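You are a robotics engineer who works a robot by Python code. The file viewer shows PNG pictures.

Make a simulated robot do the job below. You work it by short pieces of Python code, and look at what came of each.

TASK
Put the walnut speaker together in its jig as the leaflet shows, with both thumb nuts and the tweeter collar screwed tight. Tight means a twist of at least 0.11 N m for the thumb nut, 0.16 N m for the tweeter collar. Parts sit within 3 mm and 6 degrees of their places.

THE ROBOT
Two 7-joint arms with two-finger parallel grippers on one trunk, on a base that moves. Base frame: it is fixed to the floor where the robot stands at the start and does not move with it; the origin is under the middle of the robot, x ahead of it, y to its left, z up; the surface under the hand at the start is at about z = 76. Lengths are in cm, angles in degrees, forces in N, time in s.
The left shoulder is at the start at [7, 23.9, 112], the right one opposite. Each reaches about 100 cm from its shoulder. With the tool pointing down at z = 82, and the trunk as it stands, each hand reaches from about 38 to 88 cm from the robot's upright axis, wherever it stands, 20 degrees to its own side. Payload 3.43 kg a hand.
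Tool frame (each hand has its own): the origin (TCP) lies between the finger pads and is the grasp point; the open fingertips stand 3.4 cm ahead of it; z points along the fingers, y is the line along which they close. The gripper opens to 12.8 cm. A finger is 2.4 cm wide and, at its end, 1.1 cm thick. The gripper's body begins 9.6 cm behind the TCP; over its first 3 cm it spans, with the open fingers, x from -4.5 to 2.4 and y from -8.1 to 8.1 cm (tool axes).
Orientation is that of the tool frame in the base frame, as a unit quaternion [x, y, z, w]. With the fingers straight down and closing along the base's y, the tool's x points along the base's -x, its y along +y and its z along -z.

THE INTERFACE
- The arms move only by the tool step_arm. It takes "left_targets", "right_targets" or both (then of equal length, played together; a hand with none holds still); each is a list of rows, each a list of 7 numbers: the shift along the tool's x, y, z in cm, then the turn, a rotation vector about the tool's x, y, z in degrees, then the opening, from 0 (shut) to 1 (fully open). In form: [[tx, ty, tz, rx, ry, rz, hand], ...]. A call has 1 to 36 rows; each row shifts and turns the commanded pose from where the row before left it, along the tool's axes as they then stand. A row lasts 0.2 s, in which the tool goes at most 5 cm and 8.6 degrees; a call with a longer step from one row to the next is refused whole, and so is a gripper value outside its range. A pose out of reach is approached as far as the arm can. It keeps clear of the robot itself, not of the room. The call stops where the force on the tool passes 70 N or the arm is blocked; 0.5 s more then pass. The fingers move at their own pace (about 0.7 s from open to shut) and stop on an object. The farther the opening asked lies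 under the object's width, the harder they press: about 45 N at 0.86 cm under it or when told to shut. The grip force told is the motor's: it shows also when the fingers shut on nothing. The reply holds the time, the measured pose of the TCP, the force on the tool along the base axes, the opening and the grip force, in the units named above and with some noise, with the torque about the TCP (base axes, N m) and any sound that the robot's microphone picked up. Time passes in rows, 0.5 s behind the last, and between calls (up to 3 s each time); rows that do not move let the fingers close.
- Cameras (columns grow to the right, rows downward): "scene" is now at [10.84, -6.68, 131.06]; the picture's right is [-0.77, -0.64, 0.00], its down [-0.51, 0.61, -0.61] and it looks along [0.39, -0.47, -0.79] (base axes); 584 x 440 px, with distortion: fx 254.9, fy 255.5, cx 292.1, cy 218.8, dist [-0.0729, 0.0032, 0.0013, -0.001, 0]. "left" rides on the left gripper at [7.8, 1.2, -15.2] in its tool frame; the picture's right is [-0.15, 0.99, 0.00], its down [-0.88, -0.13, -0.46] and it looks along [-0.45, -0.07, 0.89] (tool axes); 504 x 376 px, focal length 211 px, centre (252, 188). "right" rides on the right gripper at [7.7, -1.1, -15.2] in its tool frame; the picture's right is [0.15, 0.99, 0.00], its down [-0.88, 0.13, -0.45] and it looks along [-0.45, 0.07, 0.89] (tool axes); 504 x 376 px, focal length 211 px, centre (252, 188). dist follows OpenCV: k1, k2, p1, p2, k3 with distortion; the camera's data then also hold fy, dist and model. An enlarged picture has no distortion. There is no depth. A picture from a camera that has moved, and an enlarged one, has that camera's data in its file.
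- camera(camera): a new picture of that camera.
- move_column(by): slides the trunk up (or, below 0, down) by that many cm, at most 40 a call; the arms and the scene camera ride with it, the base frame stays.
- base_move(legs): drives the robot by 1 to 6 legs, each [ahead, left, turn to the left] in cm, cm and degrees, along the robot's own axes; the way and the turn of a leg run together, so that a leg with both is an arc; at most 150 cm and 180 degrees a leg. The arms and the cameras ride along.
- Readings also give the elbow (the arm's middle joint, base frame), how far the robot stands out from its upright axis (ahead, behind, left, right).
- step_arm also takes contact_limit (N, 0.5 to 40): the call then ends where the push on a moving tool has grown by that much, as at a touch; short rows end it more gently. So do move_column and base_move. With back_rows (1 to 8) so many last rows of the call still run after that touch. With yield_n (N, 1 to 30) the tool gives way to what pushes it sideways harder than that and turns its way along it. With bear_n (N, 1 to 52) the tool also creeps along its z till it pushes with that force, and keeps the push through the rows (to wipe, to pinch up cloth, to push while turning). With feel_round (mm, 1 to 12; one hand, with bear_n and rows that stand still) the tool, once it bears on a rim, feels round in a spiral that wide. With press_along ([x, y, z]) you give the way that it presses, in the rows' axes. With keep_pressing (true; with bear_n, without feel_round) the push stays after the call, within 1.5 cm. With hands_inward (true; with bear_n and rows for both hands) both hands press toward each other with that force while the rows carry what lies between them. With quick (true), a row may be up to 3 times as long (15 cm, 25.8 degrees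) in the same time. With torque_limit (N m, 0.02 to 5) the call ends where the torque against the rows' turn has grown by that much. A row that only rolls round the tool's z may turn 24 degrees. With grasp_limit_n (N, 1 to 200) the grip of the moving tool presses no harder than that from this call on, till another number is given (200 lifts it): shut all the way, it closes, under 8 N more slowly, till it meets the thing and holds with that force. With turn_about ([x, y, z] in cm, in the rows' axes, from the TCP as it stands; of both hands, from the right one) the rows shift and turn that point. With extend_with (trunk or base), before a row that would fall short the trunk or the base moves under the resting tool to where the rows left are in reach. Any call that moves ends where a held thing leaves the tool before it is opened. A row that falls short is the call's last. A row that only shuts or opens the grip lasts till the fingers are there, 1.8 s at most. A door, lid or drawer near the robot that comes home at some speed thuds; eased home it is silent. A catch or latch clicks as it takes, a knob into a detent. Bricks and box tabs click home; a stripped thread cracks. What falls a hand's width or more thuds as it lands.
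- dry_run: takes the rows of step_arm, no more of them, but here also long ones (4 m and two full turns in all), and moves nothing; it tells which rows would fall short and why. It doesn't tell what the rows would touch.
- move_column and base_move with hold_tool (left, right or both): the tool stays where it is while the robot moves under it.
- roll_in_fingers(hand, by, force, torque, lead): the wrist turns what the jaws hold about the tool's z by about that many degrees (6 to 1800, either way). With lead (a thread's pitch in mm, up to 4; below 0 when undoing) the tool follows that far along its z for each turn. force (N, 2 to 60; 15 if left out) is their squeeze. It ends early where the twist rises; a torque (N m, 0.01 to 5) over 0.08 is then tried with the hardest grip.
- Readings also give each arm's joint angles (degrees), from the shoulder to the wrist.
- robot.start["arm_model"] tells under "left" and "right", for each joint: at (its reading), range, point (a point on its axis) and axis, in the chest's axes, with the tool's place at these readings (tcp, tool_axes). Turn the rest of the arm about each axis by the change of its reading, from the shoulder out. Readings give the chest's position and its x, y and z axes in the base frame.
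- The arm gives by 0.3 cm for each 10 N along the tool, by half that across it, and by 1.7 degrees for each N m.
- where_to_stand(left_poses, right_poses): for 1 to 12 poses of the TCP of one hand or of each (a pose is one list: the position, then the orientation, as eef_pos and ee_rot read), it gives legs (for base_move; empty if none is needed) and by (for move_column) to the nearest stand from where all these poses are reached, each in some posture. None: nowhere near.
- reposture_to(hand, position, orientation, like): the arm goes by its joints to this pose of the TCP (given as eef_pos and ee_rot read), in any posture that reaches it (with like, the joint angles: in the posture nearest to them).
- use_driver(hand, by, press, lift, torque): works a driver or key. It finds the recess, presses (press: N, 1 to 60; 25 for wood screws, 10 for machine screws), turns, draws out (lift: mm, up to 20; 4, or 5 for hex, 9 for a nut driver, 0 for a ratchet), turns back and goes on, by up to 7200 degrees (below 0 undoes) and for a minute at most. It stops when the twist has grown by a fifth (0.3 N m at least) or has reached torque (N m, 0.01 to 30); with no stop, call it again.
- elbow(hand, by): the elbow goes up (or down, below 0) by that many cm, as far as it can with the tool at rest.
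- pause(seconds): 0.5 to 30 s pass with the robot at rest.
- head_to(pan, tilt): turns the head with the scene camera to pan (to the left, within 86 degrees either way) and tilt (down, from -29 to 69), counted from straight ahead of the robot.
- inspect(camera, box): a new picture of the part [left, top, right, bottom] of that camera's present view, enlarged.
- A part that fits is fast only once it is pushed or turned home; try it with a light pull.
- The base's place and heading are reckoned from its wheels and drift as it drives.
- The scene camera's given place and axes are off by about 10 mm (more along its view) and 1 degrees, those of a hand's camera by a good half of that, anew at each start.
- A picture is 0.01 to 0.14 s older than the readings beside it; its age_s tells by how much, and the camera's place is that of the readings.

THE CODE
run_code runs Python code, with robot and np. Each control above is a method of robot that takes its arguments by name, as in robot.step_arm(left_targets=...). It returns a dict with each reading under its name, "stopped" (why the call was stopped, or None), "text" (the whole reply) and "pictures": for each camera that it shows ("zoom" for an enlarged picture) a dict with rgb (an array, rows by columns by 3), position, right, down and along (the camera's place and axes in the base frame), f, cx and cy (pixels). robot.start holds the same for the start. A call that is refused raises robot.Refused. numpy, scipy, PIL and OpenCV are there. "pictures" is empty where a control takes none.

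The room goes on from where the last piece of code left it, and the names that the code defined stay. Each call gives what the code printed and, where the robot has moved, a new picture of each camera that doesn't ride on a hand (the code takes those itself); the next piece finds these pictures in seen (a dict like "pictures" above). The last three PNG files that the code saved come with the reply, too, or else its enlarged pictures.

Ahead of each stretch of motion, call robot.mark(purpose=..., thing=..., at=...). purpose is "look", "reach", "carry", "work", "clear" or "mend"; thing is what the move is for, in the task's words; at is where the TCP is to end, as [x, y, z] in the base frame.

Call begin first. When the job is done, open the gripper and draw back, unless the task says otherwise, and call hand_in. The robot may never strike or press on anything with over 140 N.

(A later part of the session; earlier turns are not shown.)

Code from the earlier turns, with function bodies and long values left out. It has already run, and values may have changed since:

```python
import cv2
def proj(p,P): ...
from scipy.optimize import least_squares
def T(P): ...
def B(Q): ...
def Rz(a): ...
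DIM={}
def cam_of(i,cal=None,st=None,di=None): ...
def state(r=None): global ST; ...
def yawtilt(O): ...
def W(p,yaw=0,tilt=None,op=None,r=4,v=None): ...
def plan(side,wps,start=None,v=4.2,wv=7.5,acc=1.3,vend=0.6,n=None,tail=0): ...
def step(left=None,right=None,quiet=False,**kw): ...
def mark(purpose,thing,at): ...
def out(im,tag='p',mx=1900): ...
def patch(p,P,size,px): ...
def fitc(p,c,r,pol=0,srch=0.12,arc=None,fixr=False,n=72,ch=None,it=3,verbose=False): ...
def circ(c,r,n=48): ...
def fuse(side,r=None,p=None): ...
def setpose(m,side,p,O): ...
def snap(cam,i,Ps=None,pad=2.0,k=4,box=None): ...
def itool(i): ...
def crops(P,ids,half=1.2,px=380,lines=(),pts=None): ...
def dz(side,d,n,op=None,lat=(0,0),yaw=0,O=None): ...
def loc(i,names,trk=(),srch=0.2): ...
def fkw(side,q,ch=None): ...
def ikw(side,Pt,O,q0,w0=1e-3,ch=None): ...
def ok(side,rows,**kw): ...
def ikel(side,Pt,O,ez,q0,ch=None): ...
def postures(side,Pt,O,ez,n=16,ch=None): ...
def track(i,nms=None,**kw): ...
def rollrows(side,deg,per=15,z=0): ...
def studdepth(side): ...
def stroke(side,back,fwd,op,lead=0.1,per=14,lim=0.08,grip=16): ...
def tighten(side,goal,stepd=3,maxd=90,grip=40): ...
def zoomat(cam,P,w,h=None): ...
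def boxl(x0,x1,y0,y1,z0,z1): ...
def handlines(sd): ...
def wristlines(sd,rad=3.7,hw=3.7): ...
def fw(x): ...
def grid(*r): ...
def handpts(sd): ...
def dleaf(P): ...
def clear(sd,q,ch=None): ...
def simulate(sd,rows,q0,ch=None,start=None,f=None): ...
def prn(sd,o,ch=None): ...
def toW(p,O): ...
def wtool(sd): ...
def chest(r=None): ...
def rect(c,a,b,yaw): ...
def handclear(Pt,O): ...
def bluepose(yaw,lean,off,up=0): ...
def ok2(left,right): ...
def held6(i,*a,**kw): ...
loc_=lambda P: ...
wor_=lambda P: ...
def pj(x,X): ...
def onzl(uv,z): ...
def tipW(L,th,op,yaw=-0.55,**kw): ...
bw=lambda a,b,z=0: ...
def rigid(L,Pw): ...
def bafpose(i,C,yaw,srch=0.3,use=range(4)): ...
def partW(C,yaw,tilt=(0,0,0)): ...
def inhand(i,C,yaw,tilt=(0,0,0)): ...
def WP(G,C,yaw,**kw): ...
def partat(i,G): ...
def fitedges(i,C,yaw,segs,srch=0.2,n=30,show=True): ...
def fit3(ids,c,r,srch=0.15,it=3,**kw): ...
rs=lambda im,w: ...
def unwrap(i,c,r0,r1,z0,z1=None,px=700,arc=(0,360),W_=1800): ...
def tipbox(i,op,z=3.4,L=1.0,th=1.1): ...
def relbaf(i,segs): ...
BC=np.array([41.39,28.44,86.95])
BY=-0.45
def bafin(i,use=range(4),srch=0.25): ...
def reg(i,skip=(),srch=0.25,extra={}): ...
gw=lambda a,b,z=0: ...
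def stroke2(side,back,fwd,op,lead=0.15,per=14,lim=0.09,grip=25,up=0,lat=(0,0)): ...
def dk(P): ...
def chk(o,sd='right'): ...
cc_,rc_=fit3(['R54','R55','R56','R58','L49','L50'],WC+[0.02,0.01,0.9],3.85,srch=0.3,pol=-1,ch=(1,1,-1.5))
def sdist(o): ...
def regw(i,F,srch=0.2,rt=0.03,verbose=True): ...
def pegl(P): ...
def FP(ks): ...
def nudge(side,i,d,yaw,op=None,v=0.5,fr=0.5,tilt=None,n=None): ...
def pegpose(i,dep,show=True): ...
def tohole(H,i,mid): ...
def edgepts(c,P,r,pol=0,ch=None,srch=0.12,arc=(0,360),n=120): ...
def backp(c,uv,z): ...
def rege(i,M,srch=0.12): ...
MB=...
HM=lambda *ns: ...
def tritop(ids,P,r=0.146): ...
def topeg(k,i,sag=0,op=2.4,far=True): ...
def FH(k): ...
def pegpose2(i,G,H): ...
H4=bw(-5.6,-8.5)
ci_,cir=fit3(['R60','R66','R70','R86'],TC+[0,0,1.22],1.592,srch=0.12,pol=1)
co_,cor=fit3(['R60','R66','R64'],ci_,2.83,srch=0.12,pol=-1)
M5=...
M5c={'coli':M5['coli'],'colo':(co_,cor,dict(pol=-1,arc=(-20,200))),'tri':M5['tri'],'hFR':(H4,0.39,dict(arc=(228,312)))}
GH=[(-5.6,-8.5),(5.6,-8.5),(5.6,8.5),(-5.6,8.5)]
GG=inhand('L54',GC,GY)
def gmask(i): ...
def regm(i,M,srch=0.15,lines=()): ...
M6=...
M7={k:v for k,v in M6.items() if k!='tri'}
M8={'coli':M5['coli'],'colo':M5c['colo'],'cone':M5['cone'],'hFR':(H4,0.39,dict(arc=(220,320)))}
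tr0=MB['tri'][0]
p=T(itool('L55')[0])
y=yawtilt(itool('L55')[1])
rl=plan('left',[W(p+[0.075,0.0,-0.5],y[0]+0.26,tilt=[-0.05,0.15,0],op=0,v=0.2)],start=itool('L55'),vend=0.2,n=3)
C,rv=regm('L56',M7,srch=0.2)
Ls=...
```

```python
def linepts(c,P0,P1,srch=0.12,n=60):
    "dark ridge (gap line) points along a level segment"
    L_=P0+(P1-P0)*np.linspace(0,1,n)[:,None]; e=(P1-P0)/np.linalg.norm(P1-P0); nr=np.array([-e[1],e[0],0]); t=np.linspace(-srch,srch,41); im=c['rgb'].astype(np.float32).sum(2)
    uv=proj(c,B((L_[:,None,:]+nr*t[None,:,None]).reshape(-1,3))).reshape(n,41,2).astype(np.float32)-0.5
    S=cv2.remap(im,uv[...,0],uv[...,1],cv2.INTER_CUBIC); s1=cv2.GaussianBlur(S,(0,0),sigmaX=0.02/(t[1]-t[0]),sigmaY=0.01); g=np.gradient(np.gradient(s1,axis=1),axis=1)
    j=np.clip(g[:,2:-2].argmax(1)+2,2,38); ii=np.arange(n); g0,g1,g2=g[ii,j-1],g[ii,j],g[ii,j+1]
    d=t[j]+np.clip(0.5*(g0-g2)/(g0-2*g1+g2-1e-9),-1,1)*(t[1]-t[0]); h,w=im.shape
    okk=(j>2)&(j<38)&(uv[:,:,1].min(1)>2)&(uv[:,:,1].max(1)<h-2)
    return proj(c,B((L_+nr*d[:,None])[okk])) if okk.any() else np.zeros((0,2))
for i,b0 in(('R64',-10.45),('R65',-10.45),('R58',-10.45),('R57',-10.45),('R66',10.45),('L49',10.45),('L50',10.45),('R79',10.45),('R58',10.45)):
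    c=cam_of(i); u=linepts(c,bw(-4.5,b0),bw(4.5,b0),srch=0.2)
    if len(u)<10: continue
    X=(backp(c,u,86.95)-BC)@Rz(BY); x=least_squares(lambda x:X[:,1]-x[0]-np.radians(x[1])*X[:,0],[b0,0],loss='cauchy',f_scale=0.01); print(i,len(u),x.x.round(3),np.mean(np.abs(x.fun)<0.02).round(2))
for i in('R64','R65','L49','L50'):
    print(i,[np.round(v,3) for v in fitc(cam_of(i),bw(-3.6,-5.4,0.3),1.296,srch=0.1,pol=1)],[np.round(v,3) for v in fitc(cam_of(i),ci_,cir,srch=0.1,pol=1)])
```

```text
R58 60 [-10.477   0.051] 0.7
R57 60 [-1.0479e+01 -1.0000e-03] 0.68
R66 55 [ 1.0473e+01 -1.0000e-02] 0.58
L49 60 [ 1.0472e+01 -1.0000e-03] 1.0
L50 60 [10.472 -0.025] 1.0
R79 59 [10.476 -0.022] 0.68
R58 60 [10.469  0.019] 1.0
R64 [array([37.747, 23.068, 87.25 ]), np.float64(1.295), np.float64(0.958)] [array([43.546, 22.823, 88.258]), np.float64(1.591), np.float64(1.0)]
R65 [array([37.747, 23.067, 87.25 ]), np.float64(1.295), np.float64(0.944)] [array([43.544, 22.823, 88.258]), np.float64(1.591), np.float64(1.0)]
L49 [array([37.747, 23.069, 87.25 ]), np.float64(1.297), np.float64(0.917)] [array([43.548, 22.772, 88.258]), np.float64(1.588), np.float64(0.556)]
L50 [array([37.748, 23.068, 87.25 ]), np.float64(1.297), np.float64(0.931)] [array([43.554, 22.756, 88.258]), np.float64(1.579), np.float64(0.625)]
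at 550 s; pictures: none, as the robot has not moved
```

```python
LN={'near':(-10.477,-5.2,5.2),'far':(10.472,-5.6,-2.5)}
M9={'coli':(ci_,cir,dict(pol=1)),'port':MB['port'],'cone':(cc_,rc_,dict(pol=-1,ch=(1,1,-1.5),arc=(120,200)))}
def regg(i,M=M9,srch=0.15,st=0.08):
    DIM[i]=np.zeros(6); t0=yawtilt(itool(i)[1])[1][:2]
    for it in range(3):
        c=cam_of(i); mk=gmask(i); U={}; V={}; sr=srch if it==0 else 0.07
        for n,(P,r,kw) in M.items():
            u=edgepts(c,P,r,srch=sr,n=72 if 'arc' not in kw else 30,**kw); u=u[mk(u)] if len(u) else u
            if len(u)>5: U[n]=u
        for n,(b0,a0,a1) in LN.items():
            u=linepts(c,bw(a0,b0),bw(a1,b0),srch=max(sr,0.09),n=int((a1-a0)*8)); u=u[mk(u)] if len(u) else u
            if len(u)>3: V[n]=u
        def res(d):
            c=cam_of(i,di={i:d}); return [np.linalg.norm(backp(c,u,M[n][0][2])[:,:2]-M[n][0][:2],axis=1)-M[n][1] for n,u in U.items()]+[((backp(c,u,86.95)-BC)@Rz(BY))[:,1]-LN[n][0] for n,u in V.items()]
        def fn(d):
            e=np.concatenate(res(d))/0.012; e=np.sign(e)*np.sqrt(np.log1p(e*e)) if it else np.sign(e)*np.sqrt(2*(np.sqrt(1+e*e)-1))
            old=DIM[i]; DIM[i]=d; tl=yawtilt(itool(i)[1])[1][:2]; DIM[i]=old
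            return np.r_[e*0.6,d[:3]/0.15,d[3:]/0.3,(tl-t0)/st]
        DIM[i]=least_squares(fn,DIM[i]+1e-4,diff_step=None).x
    rep_=[(n,len(x),round(float(np.median(x)),3),round(float(np.mean(np.abs(x)<0.02)),2)) for n,x in zip(list(U)+list(V),res(DIM[i]))]
    C,rv=partat(i,GG); print(i,rep_,'d',DIM[i].round(2),'\n grille-BC',(C-BC).round(3),'tilt',rv[:2].round(2),'dyaw %.2f'%(rv[2]-BY)); return C,rv
C,rv=regg('L55',srch=0.2); C,rv=regg('L56',srch=0.2)
def showg(i,C,rv):
    Ls=[circ(C+Rz(rv[2])@np.array([*g,0]),0.41) for g in GH]+[circ(bw(*g,2.51),0.15) for g in GH]+[circ(bw(*g,2.3),0.34) for g in GH]+[circ(bw(*g,0.1),0.65) for g in GH]+[circ(bw(*g,1.75),0.65) for g in GH]
    out(np.hstack([crops(bw(*GH[k],2.0),[i],half=1.8,px=630,lines=Ls) for k in(1,0,3)]))
showg('L56',C,rv)
```

```text
L55 [('coli', 39, -0.002, 1.0), ('port', 33, -0.005, 1.0), ('cone', 7, 0.004, 1.0), ('near', 54, -0.005, 0.96), ('far', 6, -0.004, 1.0)] d [ 0.06 -0.03  0.04 -0.1  -0.    0.11] 
 grille-BC [-0.104 -0.016  4.026] tilt [-0.13 -0.04] dyaw -0.27
L56 [('coli', 56, -0.004, 1.0), ('port', 27, 0.0, 0.93), ('near', 50, -0.005, 1.0), ('far', 6, -0.003, 1.0)] d [ 0.01 -0.05 -0.08 -0.1  -0.01  0.08] 
 grille-BC [0.102 0.127 3.41 ] tilt [-0.06 -0.02] dyaw 0.14
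at 550 s; pictures: p0247.png
```

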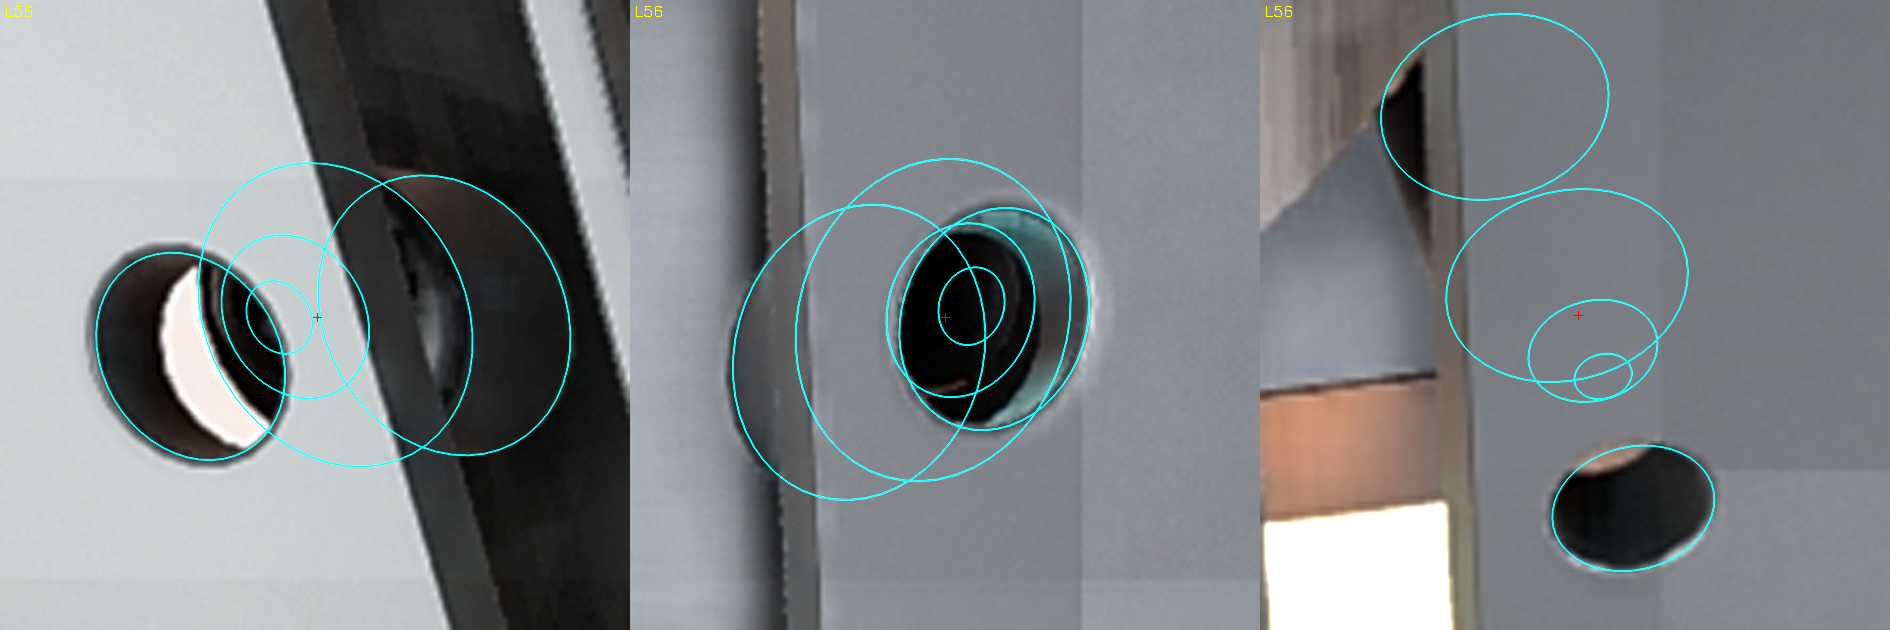

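```python
r=step(left=dz('left',0.03,3,op=0,lat=(-0.09,-0.13),yaw=-0.1),contact_limit=3)
m=snap('left','L57'); C,rv=regg('L57',srch=0.2); showg('L57',C,rv)
```

```text
t 551.2 stopped: None ["left joints allow a turn about the tool's z of: [230.0, -160.0]"] chest z 135.85
  left [41.65 28.28 93.08] yaw 89.65 tilt [-0.07  0.05] eef [41.65 28.41 93.17] F [-0.3  0.3 -1.1] M [ 0.02 -0.    0.  ] op 0.23 g 45.0 q [62, 21, -98, 131, -122, 94, 22] elb [ 52.  61. 116.]
L57 [('coli', 47, -0.003, 0.96), ('port', 33, -0.009, 0.97), ('near', 54, -0.008, 1.0), ('far', 6, -0.004, 1.0)] d [-0.   -0.03  0.03 -0.11 -0.01  0.11] 
 grille-BC [-0.072 -0.042  3.414] tilt [-0.07  0.03] dyaw 0.15
at 551 s; pictures: scene, p0248.png
```

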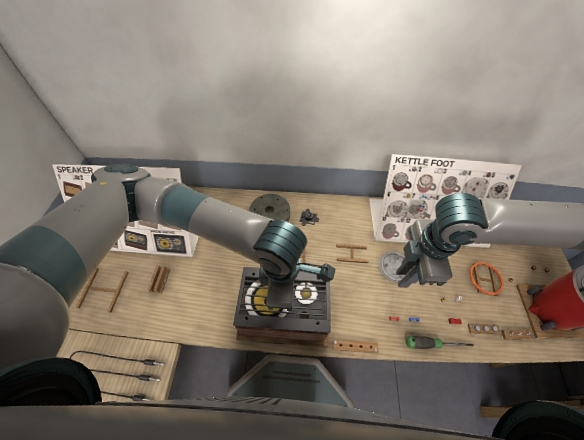

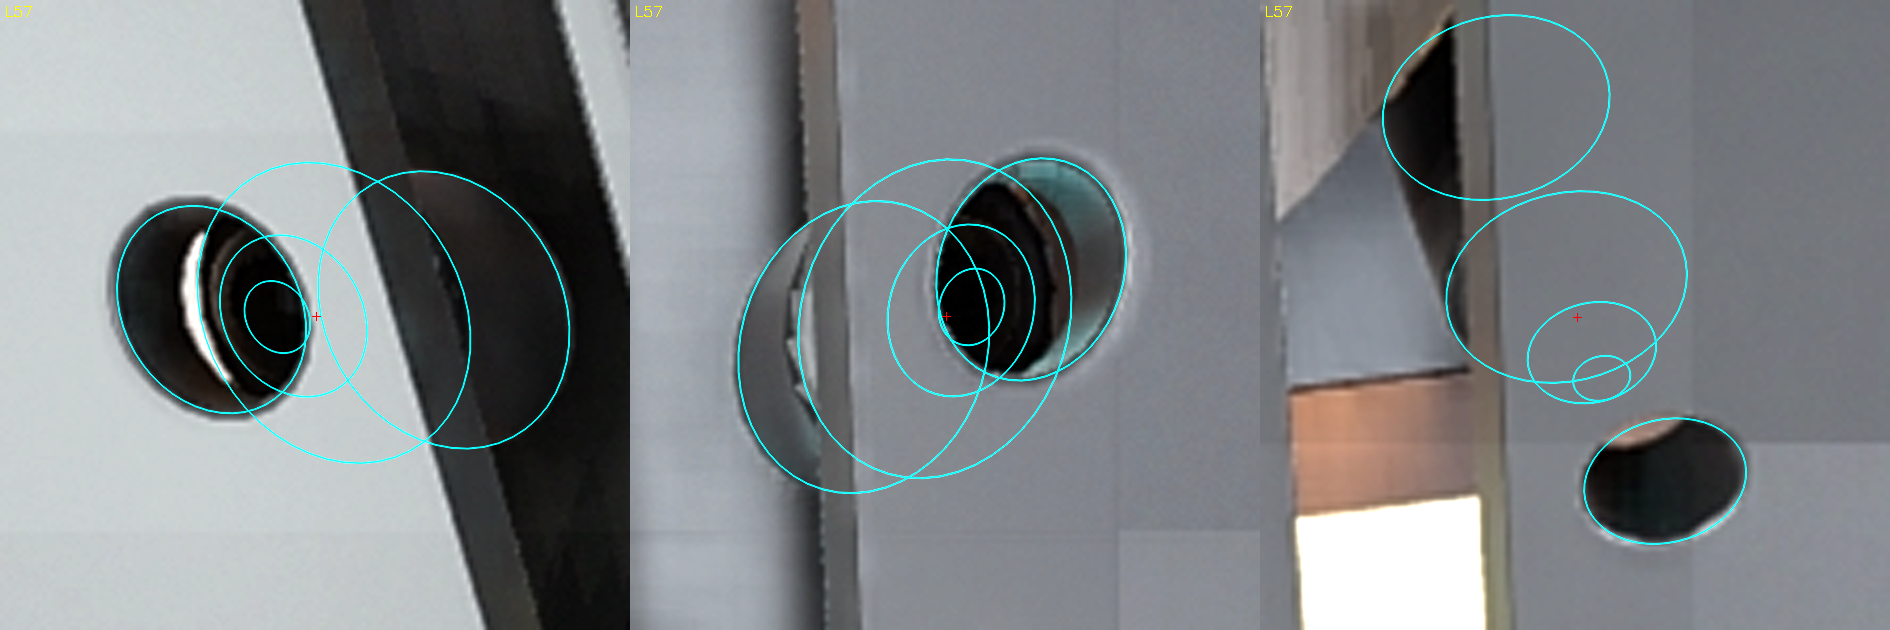

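```python
r=step(left=dz('left',0.12,1,op=0,lat=(0.035,0.015),yaw=-0.08)+dz('left',0.95,8,op=0),contact_limit=6)
m=snap('left','L58'); C,rv=regg('L58',srch=0.2); showg('L58',C,rv)
```

```text
t 553.1 stopped: None ["left joints allow a turn about the tool's z of: [230.0, -170.0]", 'heard: snap'] chest z 135.86
  left [41.62 28.39 92.01] yaw 89.64 tilt [-0.01  0.13] eef [41.77 28.4  92.25] F [0.9 0.3 3.4] M [-0.1   0.05  0.02] op 0.23 g 44.6 q [61, 21, -98, 130, -123, 93, 21] elb [ 51.  61. 116.]
L58 [('coli', 37, -0.004, 1.0), ('port', 18, 0.02, 0.44), ('near', 50, -0.001, 0.98), ('far', 4, -0.006, 1.0)] d [-0.02  0.03 -0.04 -0.08 -0.07  0.15] 
 grille-BC [-0.     0.011  2.503] tilt [-0.07  0.05] dyaw 0.09
at 553 s; pictures: scene, p0249.png
```

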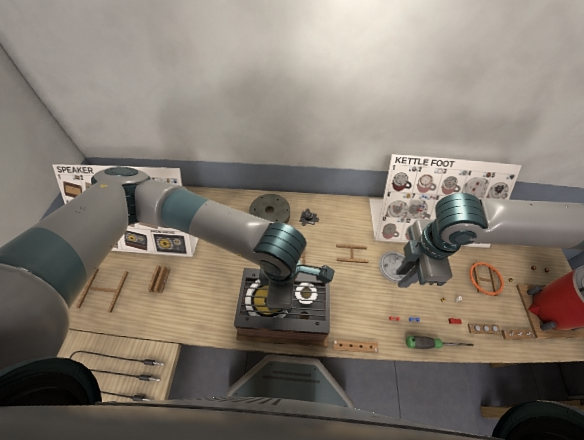

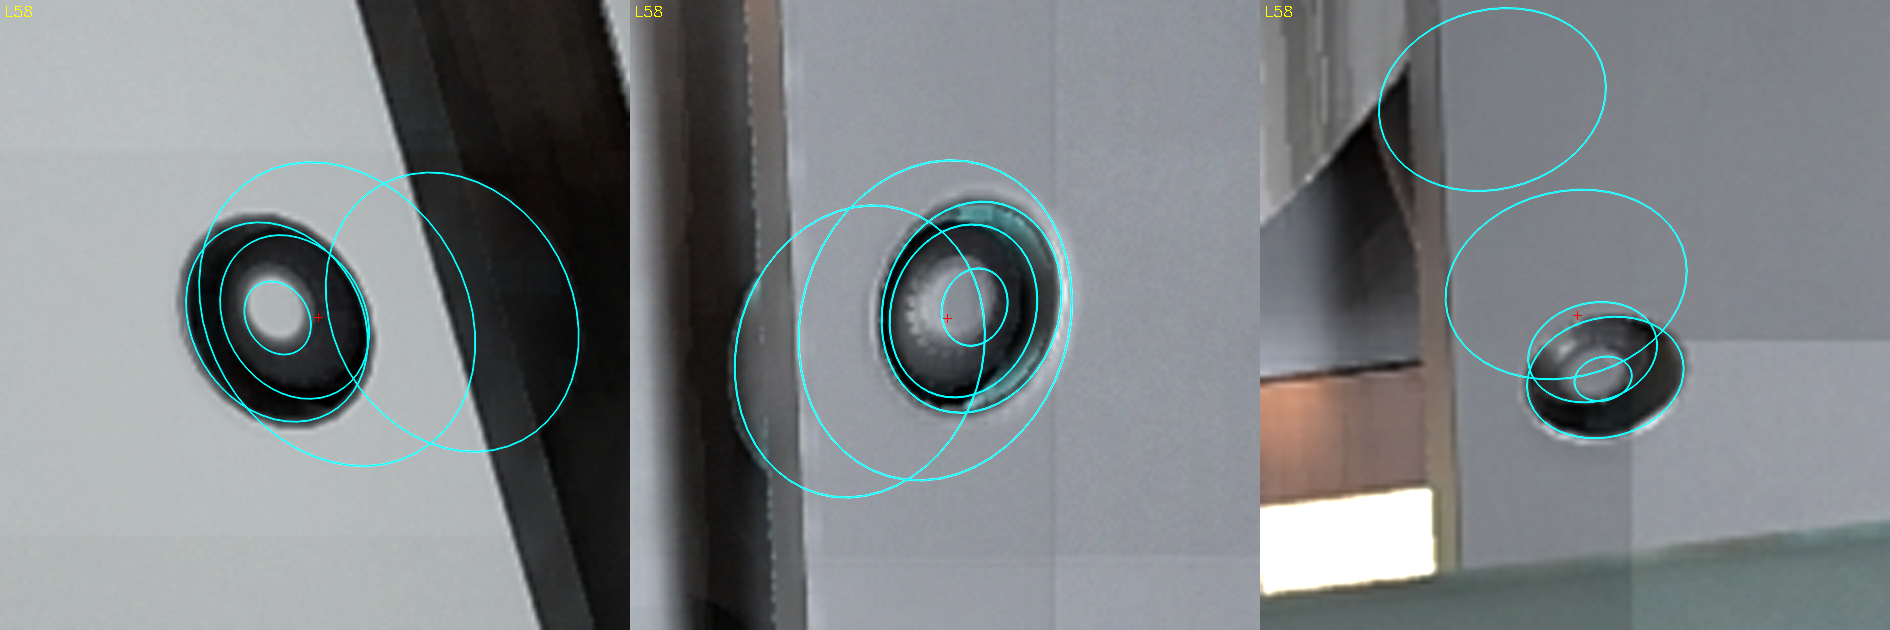

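```python
mark('clear','grille',[47,58,99])
r=step(left=[[0,0,-0.05,0,0,0,1.15/12.8]]+[[0,0,0,0,0,0,1.15/12.8]],grasp_limit_n=200)
assert r['left_opening']>0.9 and abs(r['left_grasp_force'])<3
p=T(wtool('left')[0])
rl=plan('left',[W(p+[0,0,4.0],89.6,r=1.5,v=2.0),W([43,36,98.5],89.6,r=4,op=1.15),W([47,56,99],90,op=9)],start=wtool('left'))
rr=[[0,0,0,0,0,0,9/12.8]]
o=simulate('left',rl,ST['left_joint angles']); prn('left',o[::2]); ok2(rl,rr)
r=step(left=rl,right=rr)
m=snap('scene','S21',box=[225,255,345,350]); out(cv2.resize(m['rgb'],None,fx=2,fy=2,interpolation=cv2.INTER_CUBIC))
m=snap('right','R102'); out(m); m=snap('left','L59'); out(m)
```

```text
t 554.3 stopped: None ["left joints allow a turn about the tool's z of: [230.0, -170.0]", 'heard: pop'] chest z 135.85
  left [41.73 28.42 91.91] yaw 89.61 tilt [0.03 0.08] eef [41.69 28.38 92.03] F [ 0.1 -0.6  0.2] M [0.01 0.01 0.01] op 1.11 g 0.1 q [61, 21, -99, 130, -123, 93, 21] elb [ 51.  61. 116.]
[41.2 28.5 93.5] [62, 21, -98, 131, -121, 94, 22] 0.0 [ 51.  61. 116.] [35.7 20.9 40.5 42.8]
[41.5 30.  96.7] [65, 23, -95, 135, -117, 96, 23] 0.0 [ 52.  62. 118.] [35.1 21.5 40.2 42.5]
[42.9 36.5 98.5] [67, 34, -94, 140, -115, 94, 17] 0.0 [ 50.  70. 121.] [29.6 23.8 38.9 41.1]
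[44.4 44.1 98.9] [69, 47, -94, 141, -114, 89, 6] 0.0 [ 45.  78. 124.] [23.4 28.4 37.3 39.6]
[45.8 51.  99.1] [70, 59, -94, 140, -113, 85, -7] 0.0 [ 39.  84. 127.] [18.6 30.5 36.  38.2]
[46.6 55.1 99.2] [70, 65, -93, 138, -112, 82, -14] 0.0 [ 35.  87. 129.] [16.4 29.3 35.2 37.4]
t 558.0 stopped: None ["left joints allow a turn about the tool's z of: [160.0, -190.0]", "right joints allow a turn about the tool's z of: [190.0, -170.0]"] chest z 135.94
  left [47.54 55.91 99.12] yaw 89.77 tilt [ 0.05 -0.14] eef [47.37 55.88 99.2 ] F [ 0.5 -0.3  0. ] M [ 0.01 -0.01  0.02] op 9.0 g 0.1 q [70, 66, -93, 137, -112, 82, -16] elb [ 35.  87. 129.]
  right [47.26 -1.16 96.01] yaw 89.92 tilt [0.45 0.09] eef [47.21 -1.29 95.93] F [ 0.2 -0.2  0. ] M [0.01 0.03 0.02] op 8.98 g 0.1 q [75, 56, -105, 134, 65, -77, -10] elb [ 38. -33. 129.]
at 558 s; pictures: scene, p0250.png, p0251.png, p0252.png
```

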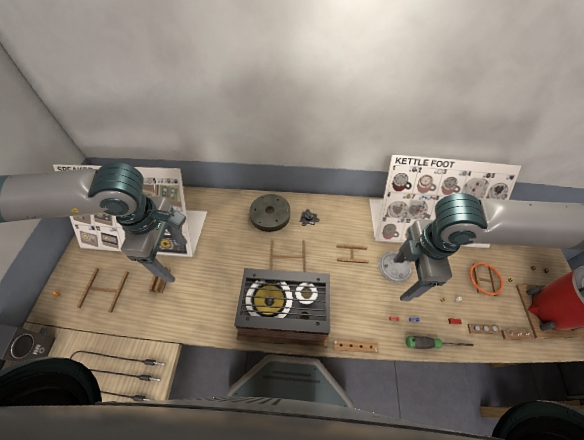

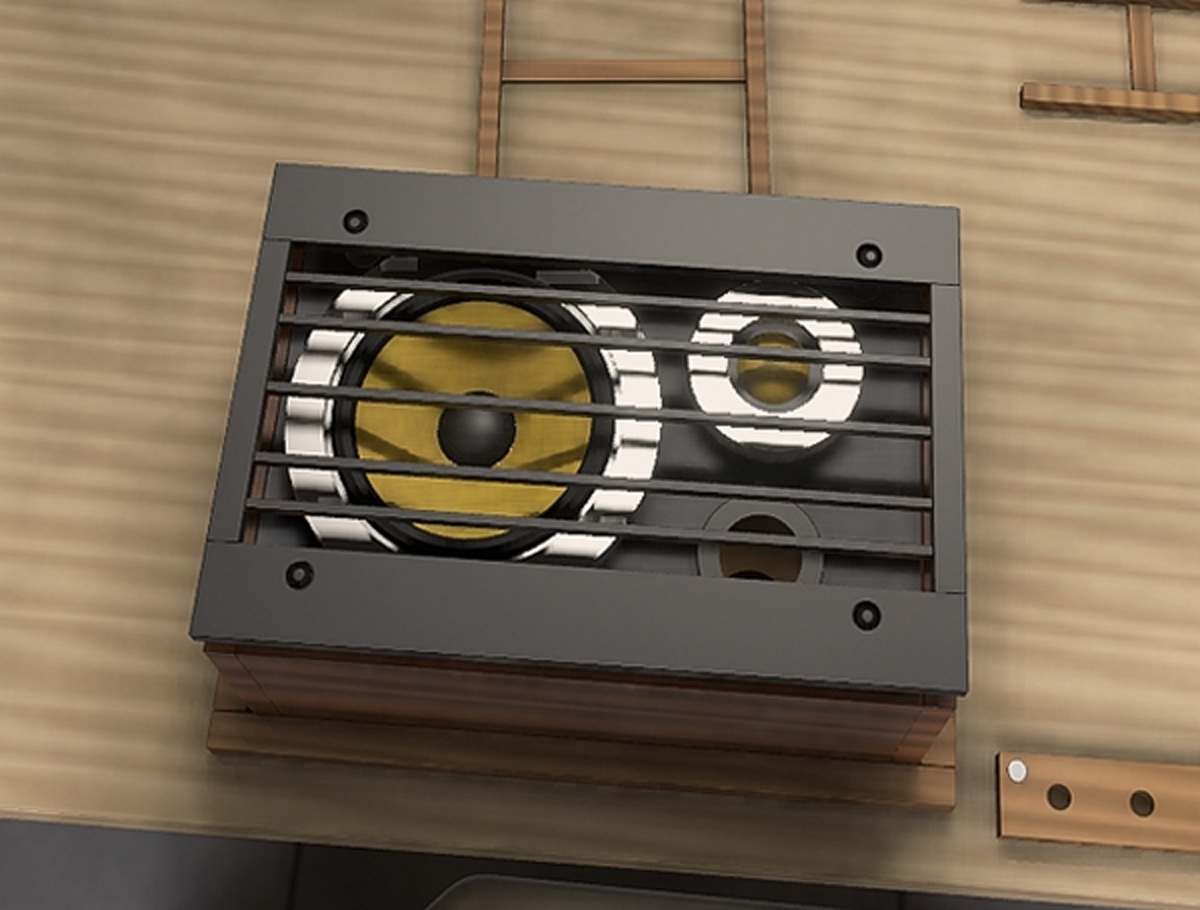

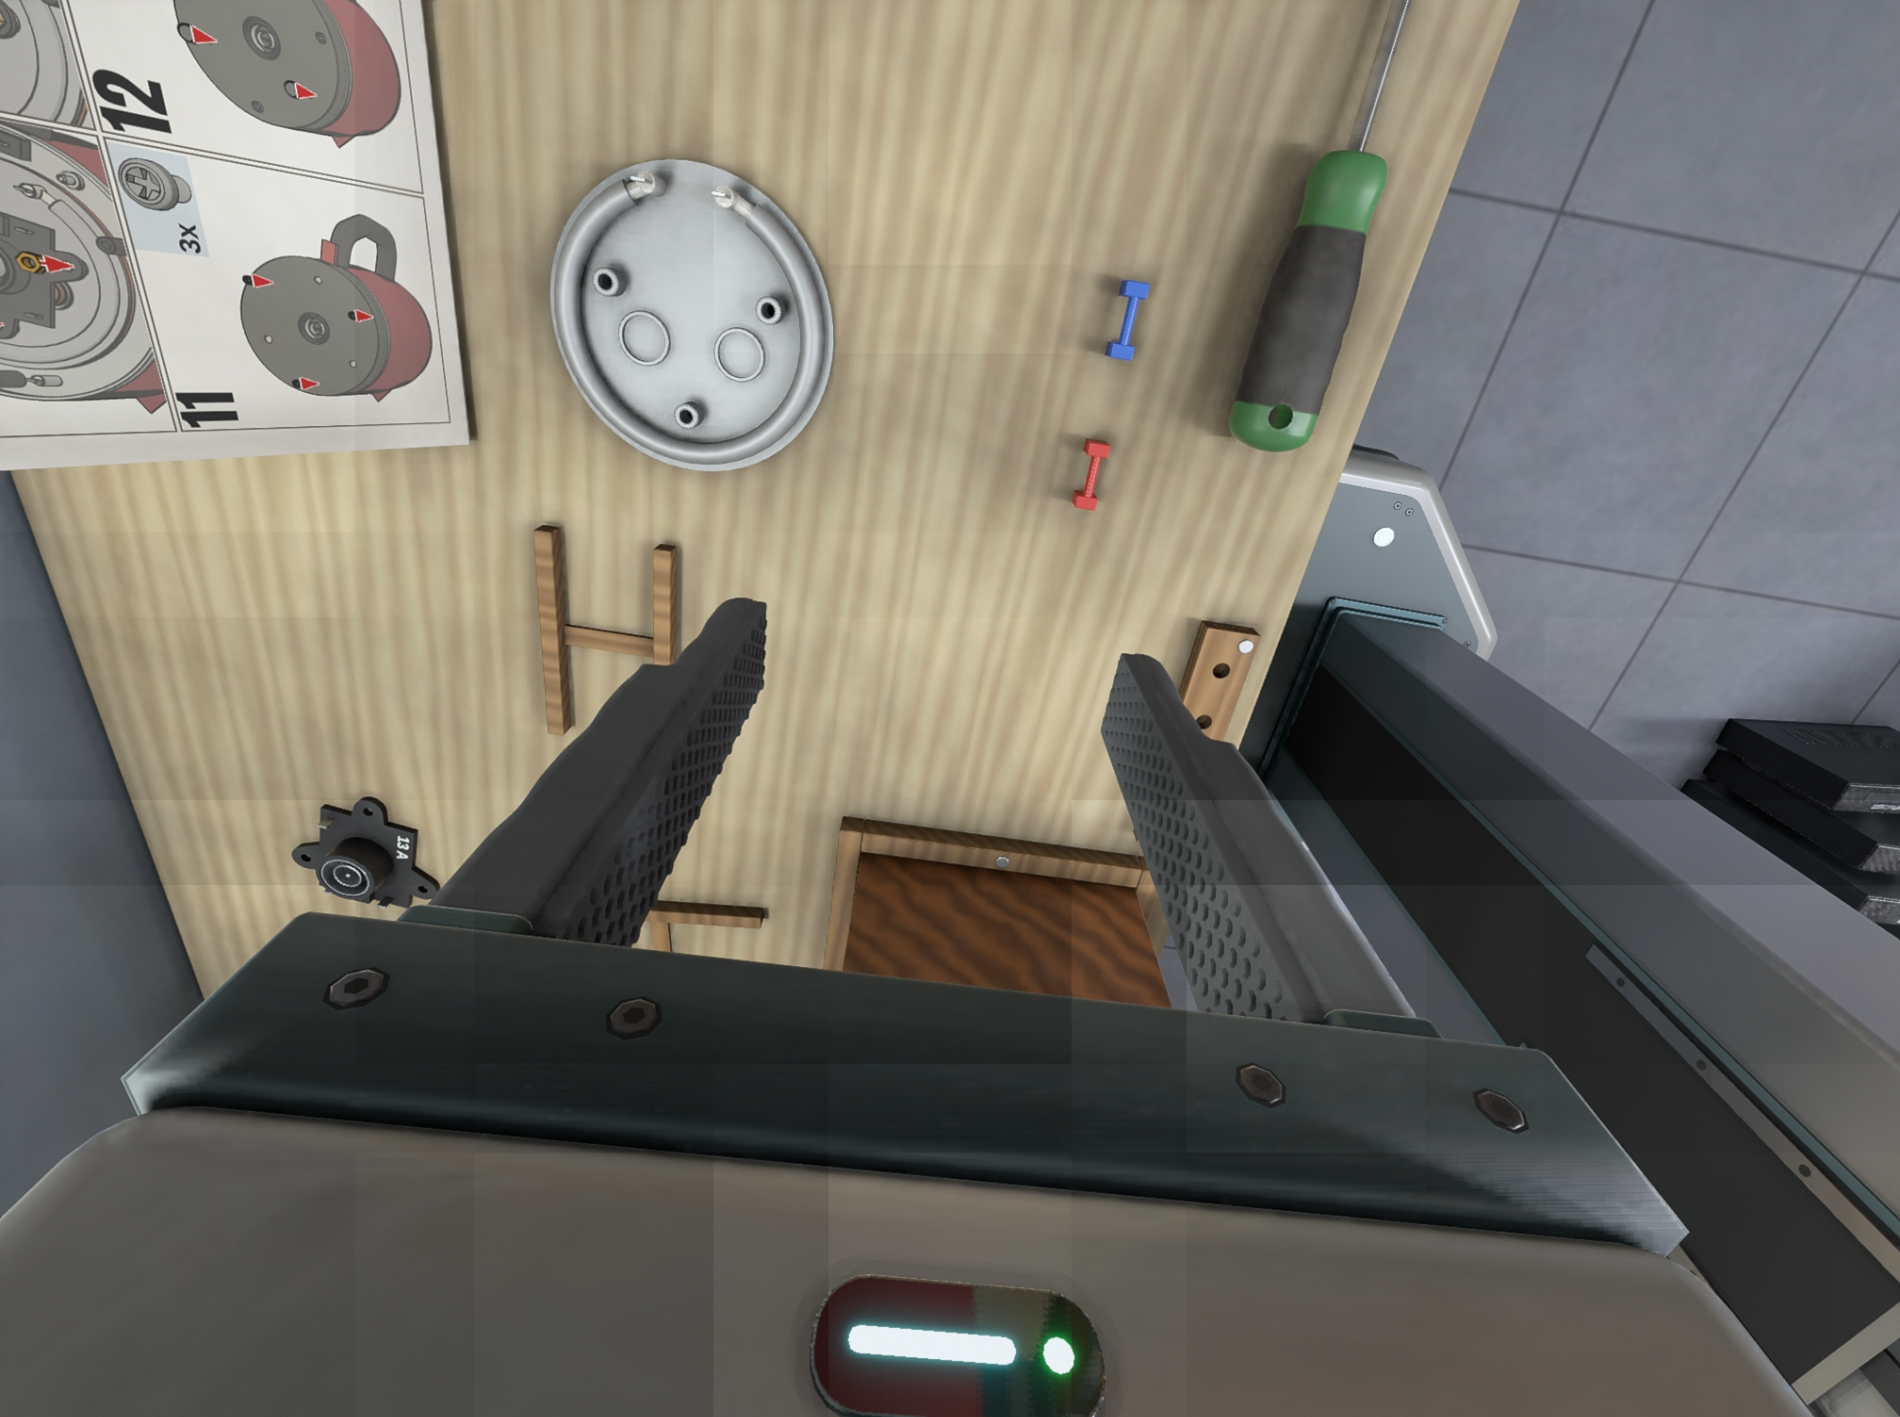

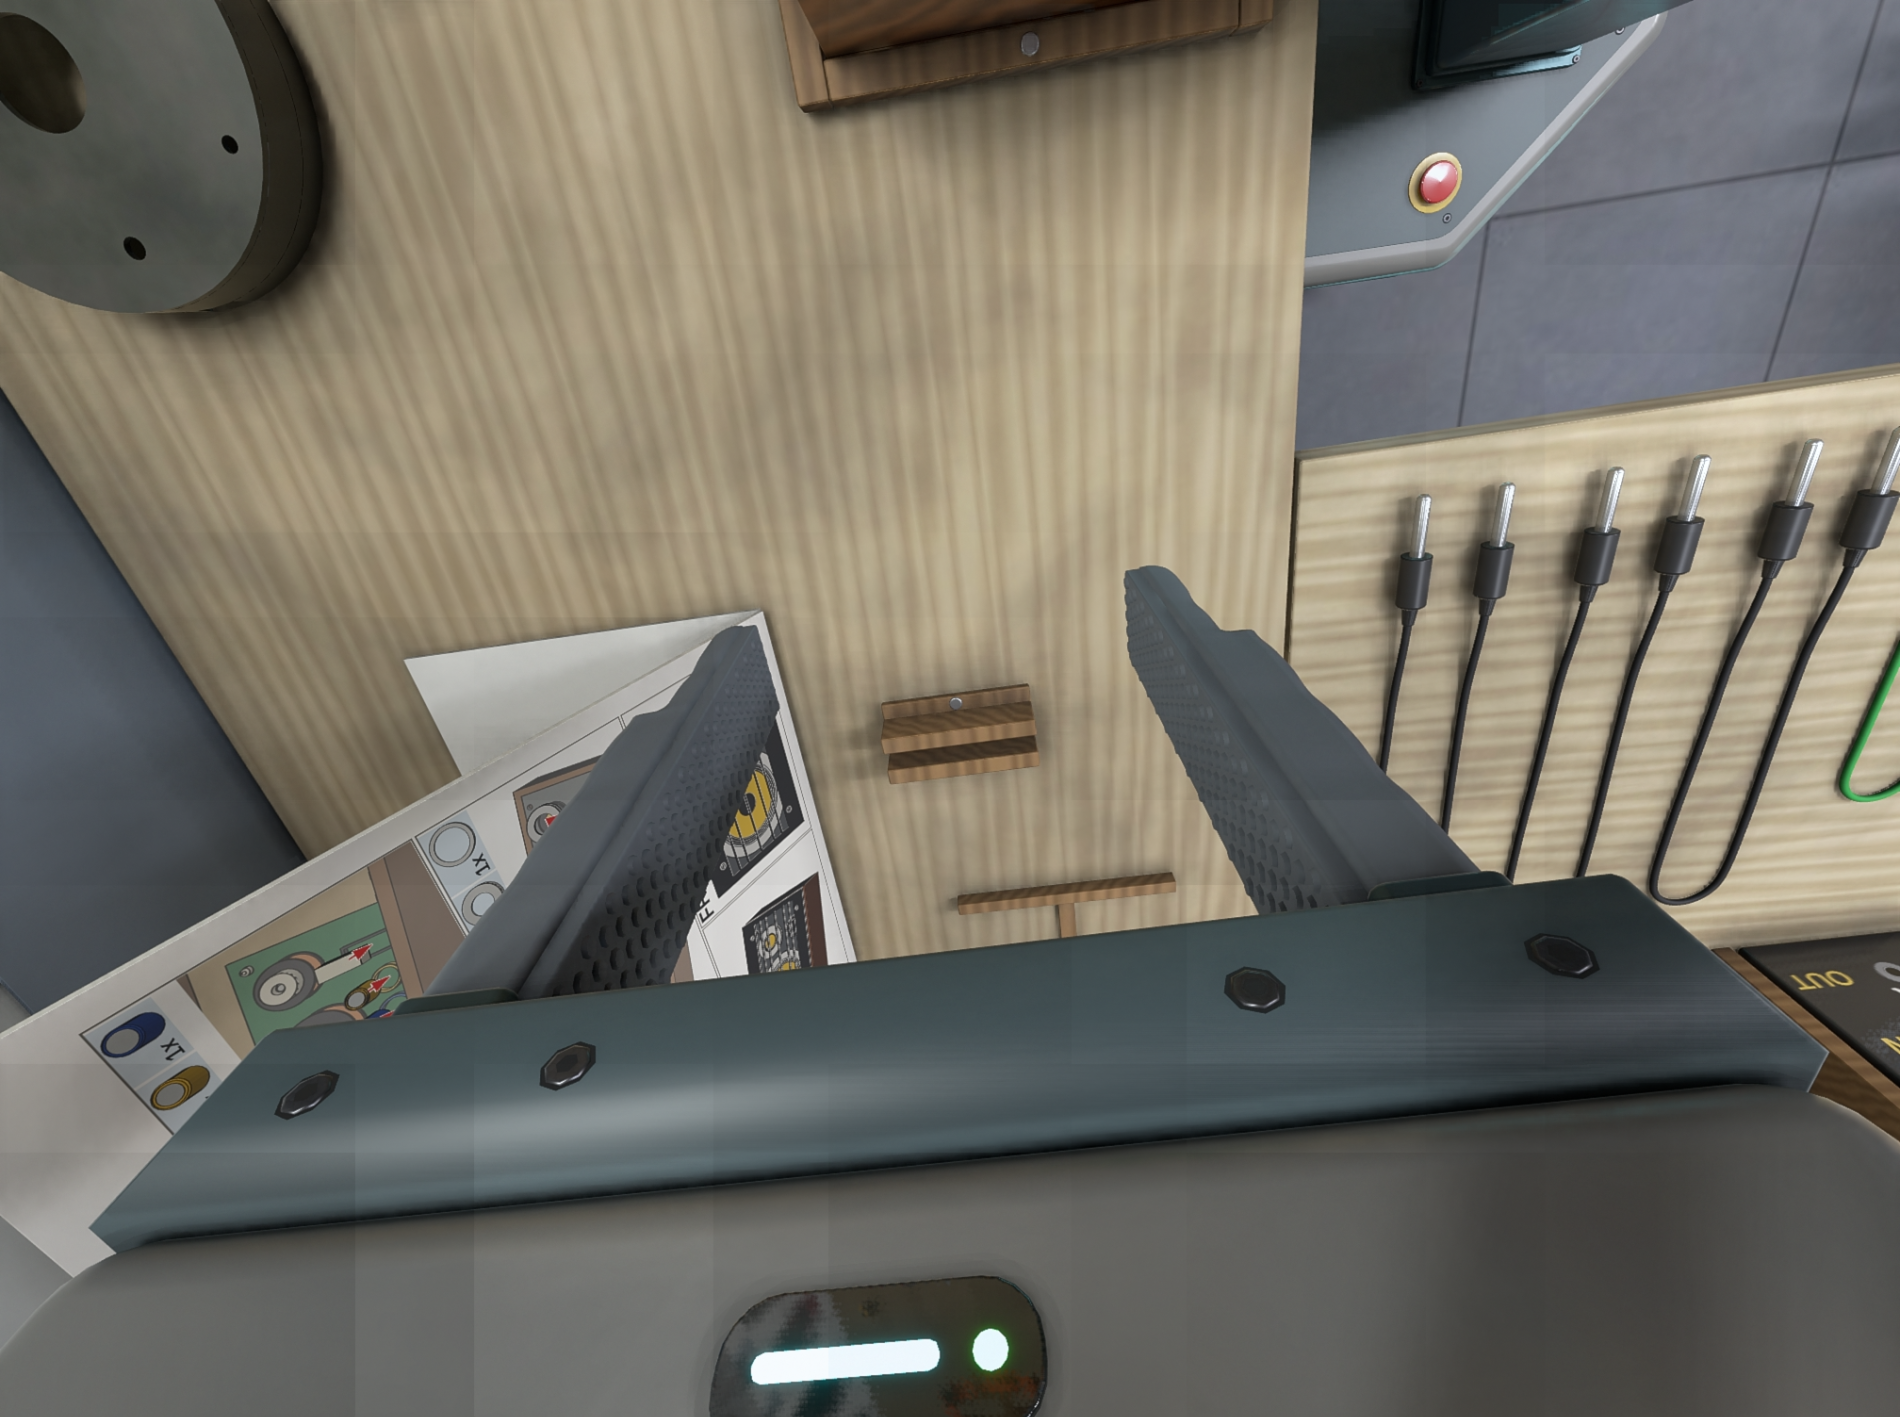

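```python
import inspect as _ins
r=robot.inspect(camera='scene',box=[225,255,345,350])
print(r['text'][:1500])
```

```text
4.53 times; it has an f, cx and cy of its own
at 558 s; pictures: 4638_zoom.png
```

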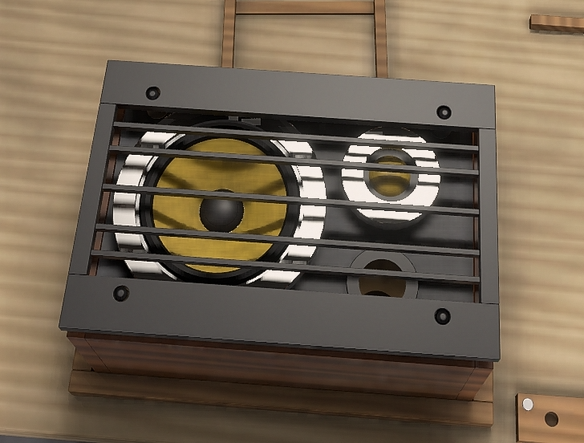

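```python
p=bw(0,0,0); tgt=np.array([p[0],p[1],93.7])
mark('mend','grille',[p[0],p[1],92.87])
rows=plan('left',[W([p[0]+0.3,p[1]+1.5,96.6],yaw=89.6,op=0,r=3),W(tgt,yaw=89.6,op=0)],start=wtool('left'),vend=0.4,tail=1)
print(len(rows))
ok('left',rows)
r=step(left=rows)
m=snap('left','L60')
print(T(wtool('left')[0]))
from PIL import Image
Image.fromarray(m['rgb'] if isinstance(m,dict) else m).save('/tmp/l60.png') if isinstance(m,dict) and 'rgb' in m else print(type(m))
```

```text
12
t 561.3 stopped: None ["left joints allow a turn about the tool's z of: [230.0, -160.0]"] chest z 135.73
  left [41.73 28.28 93.54] yaw 89.42 tilt [0.09 0.2 ] eef [41.61 28.32 93.47] F [0.  0.6 1.1] M [0.01 0.   0.03] op 0.0 g 34.9 q [62, 21, -97, 132, -121, 95, 22] elb [ 52.  60. 116.]
[41.34114383 28.35154482 93.50424844]
at 561 s; pictures: scene
```

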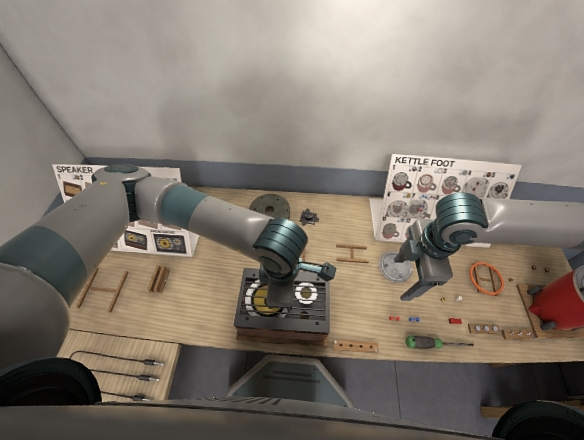

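View /tmp/l60.png

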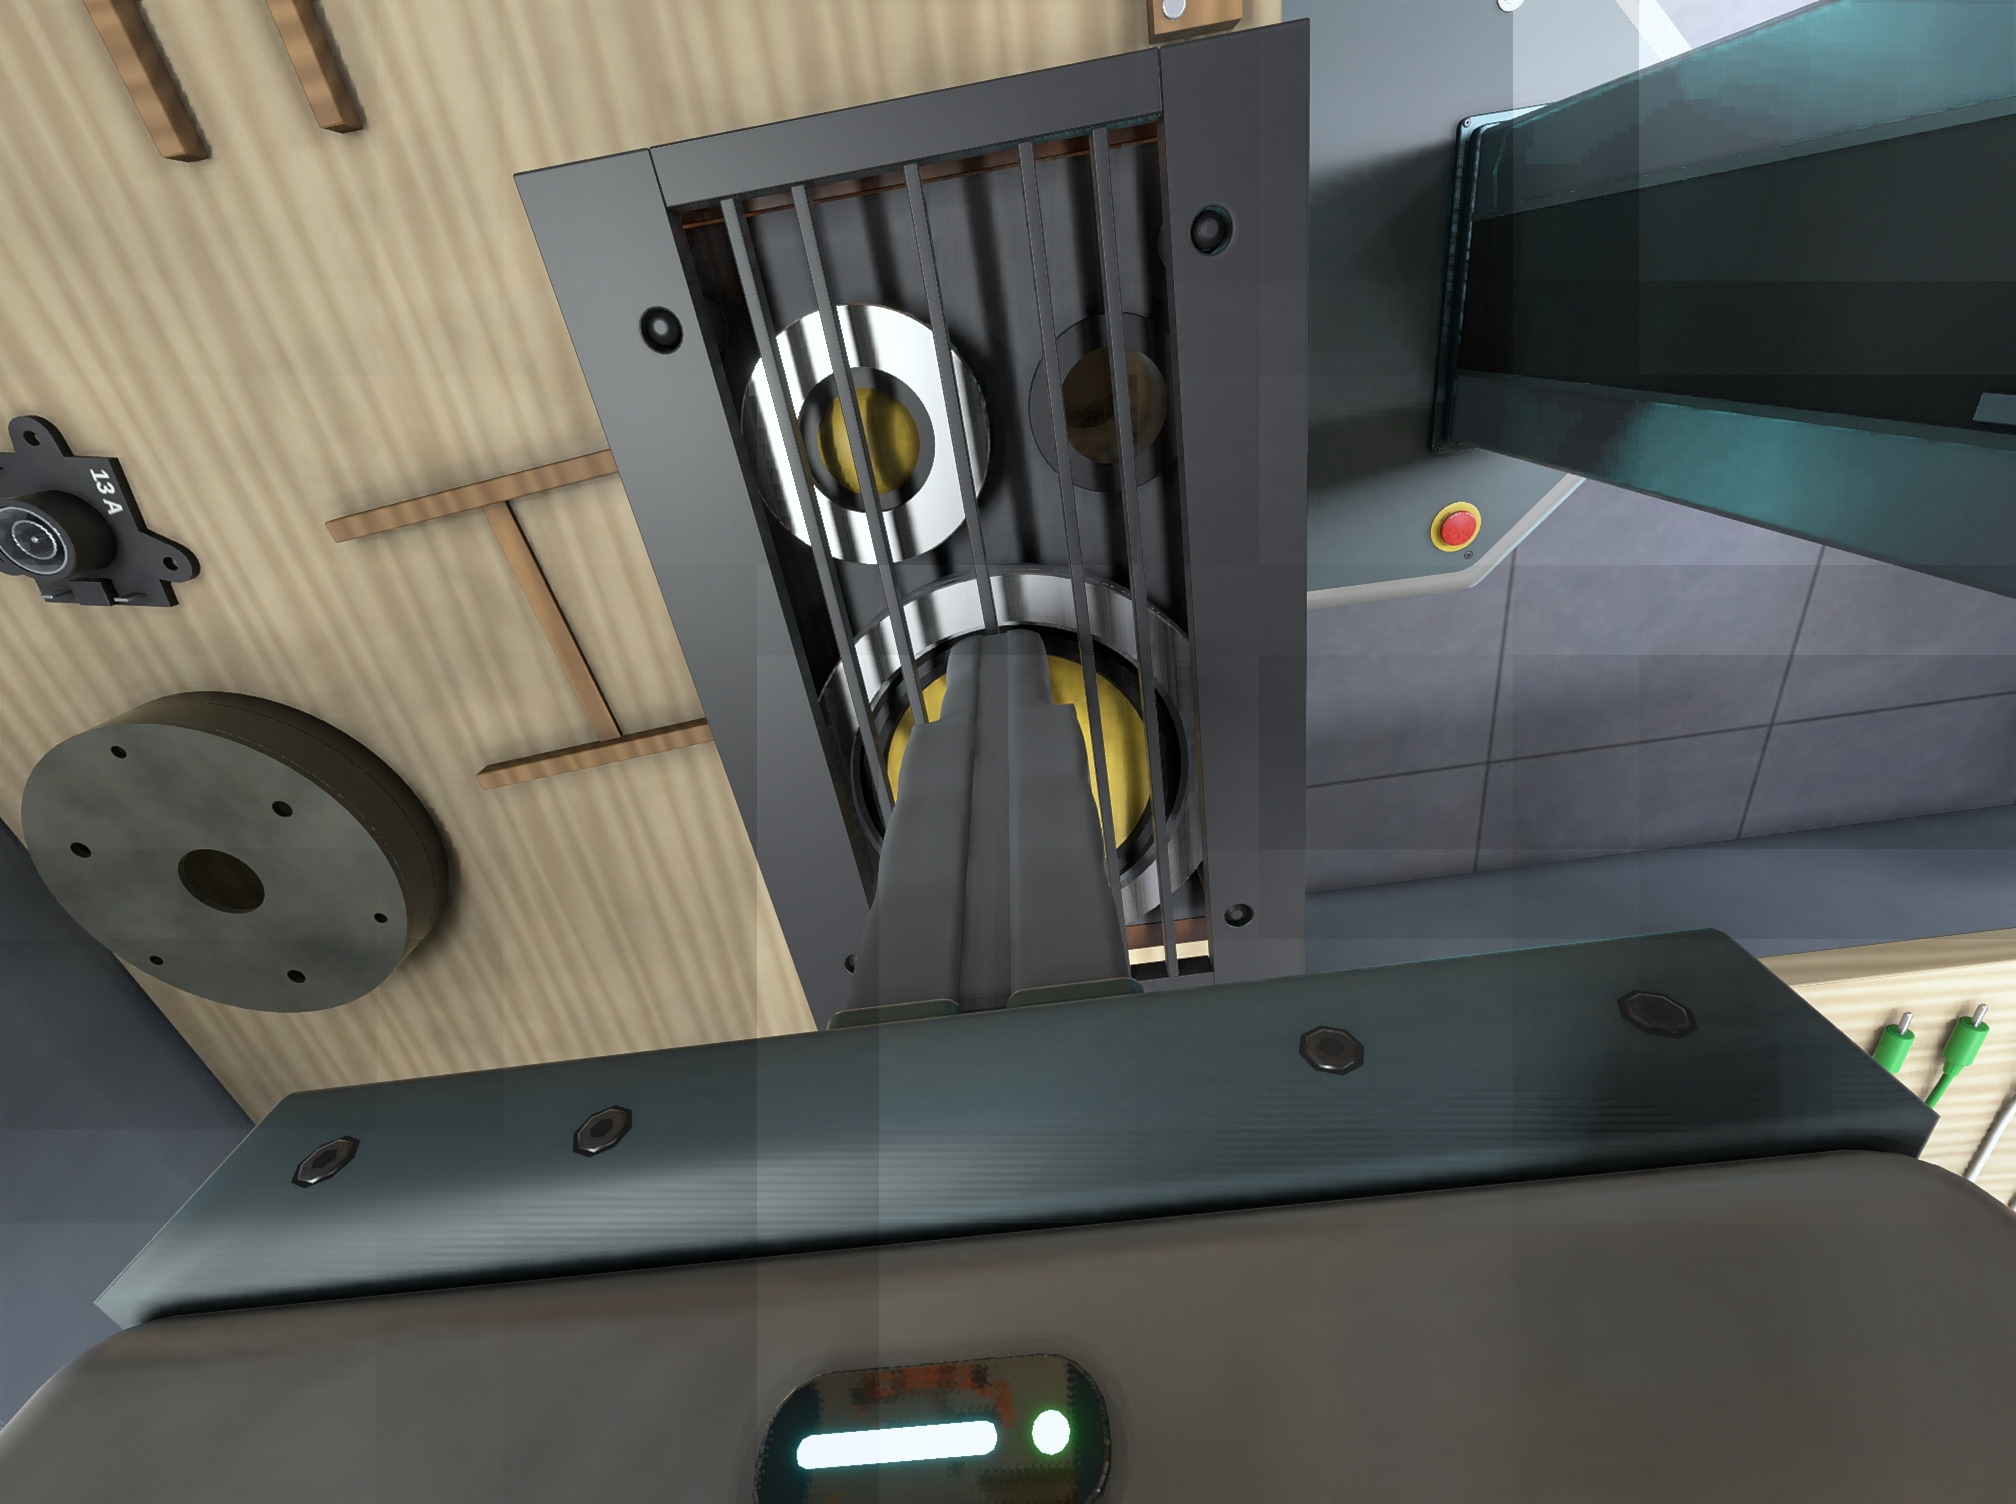

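```python
print(GH)
r=robot.inspect(camera='left',box=[170,120,330,240])
Image.fromarray(r['pictures']['zoom']['rgb']).save('/tmp/z.png')
r=robot.camera(camera='left'); Image.fromarray(r['pictures']['left']['rgb']).resize((1008,752)).save('/tmp/l.png')
```

```text
[(-5.6, -8.5), (5.6, -8.5), (5.6, 8.5), (-5.6, 8.5)]
at 561 s; pictures: z.png, l.png
```

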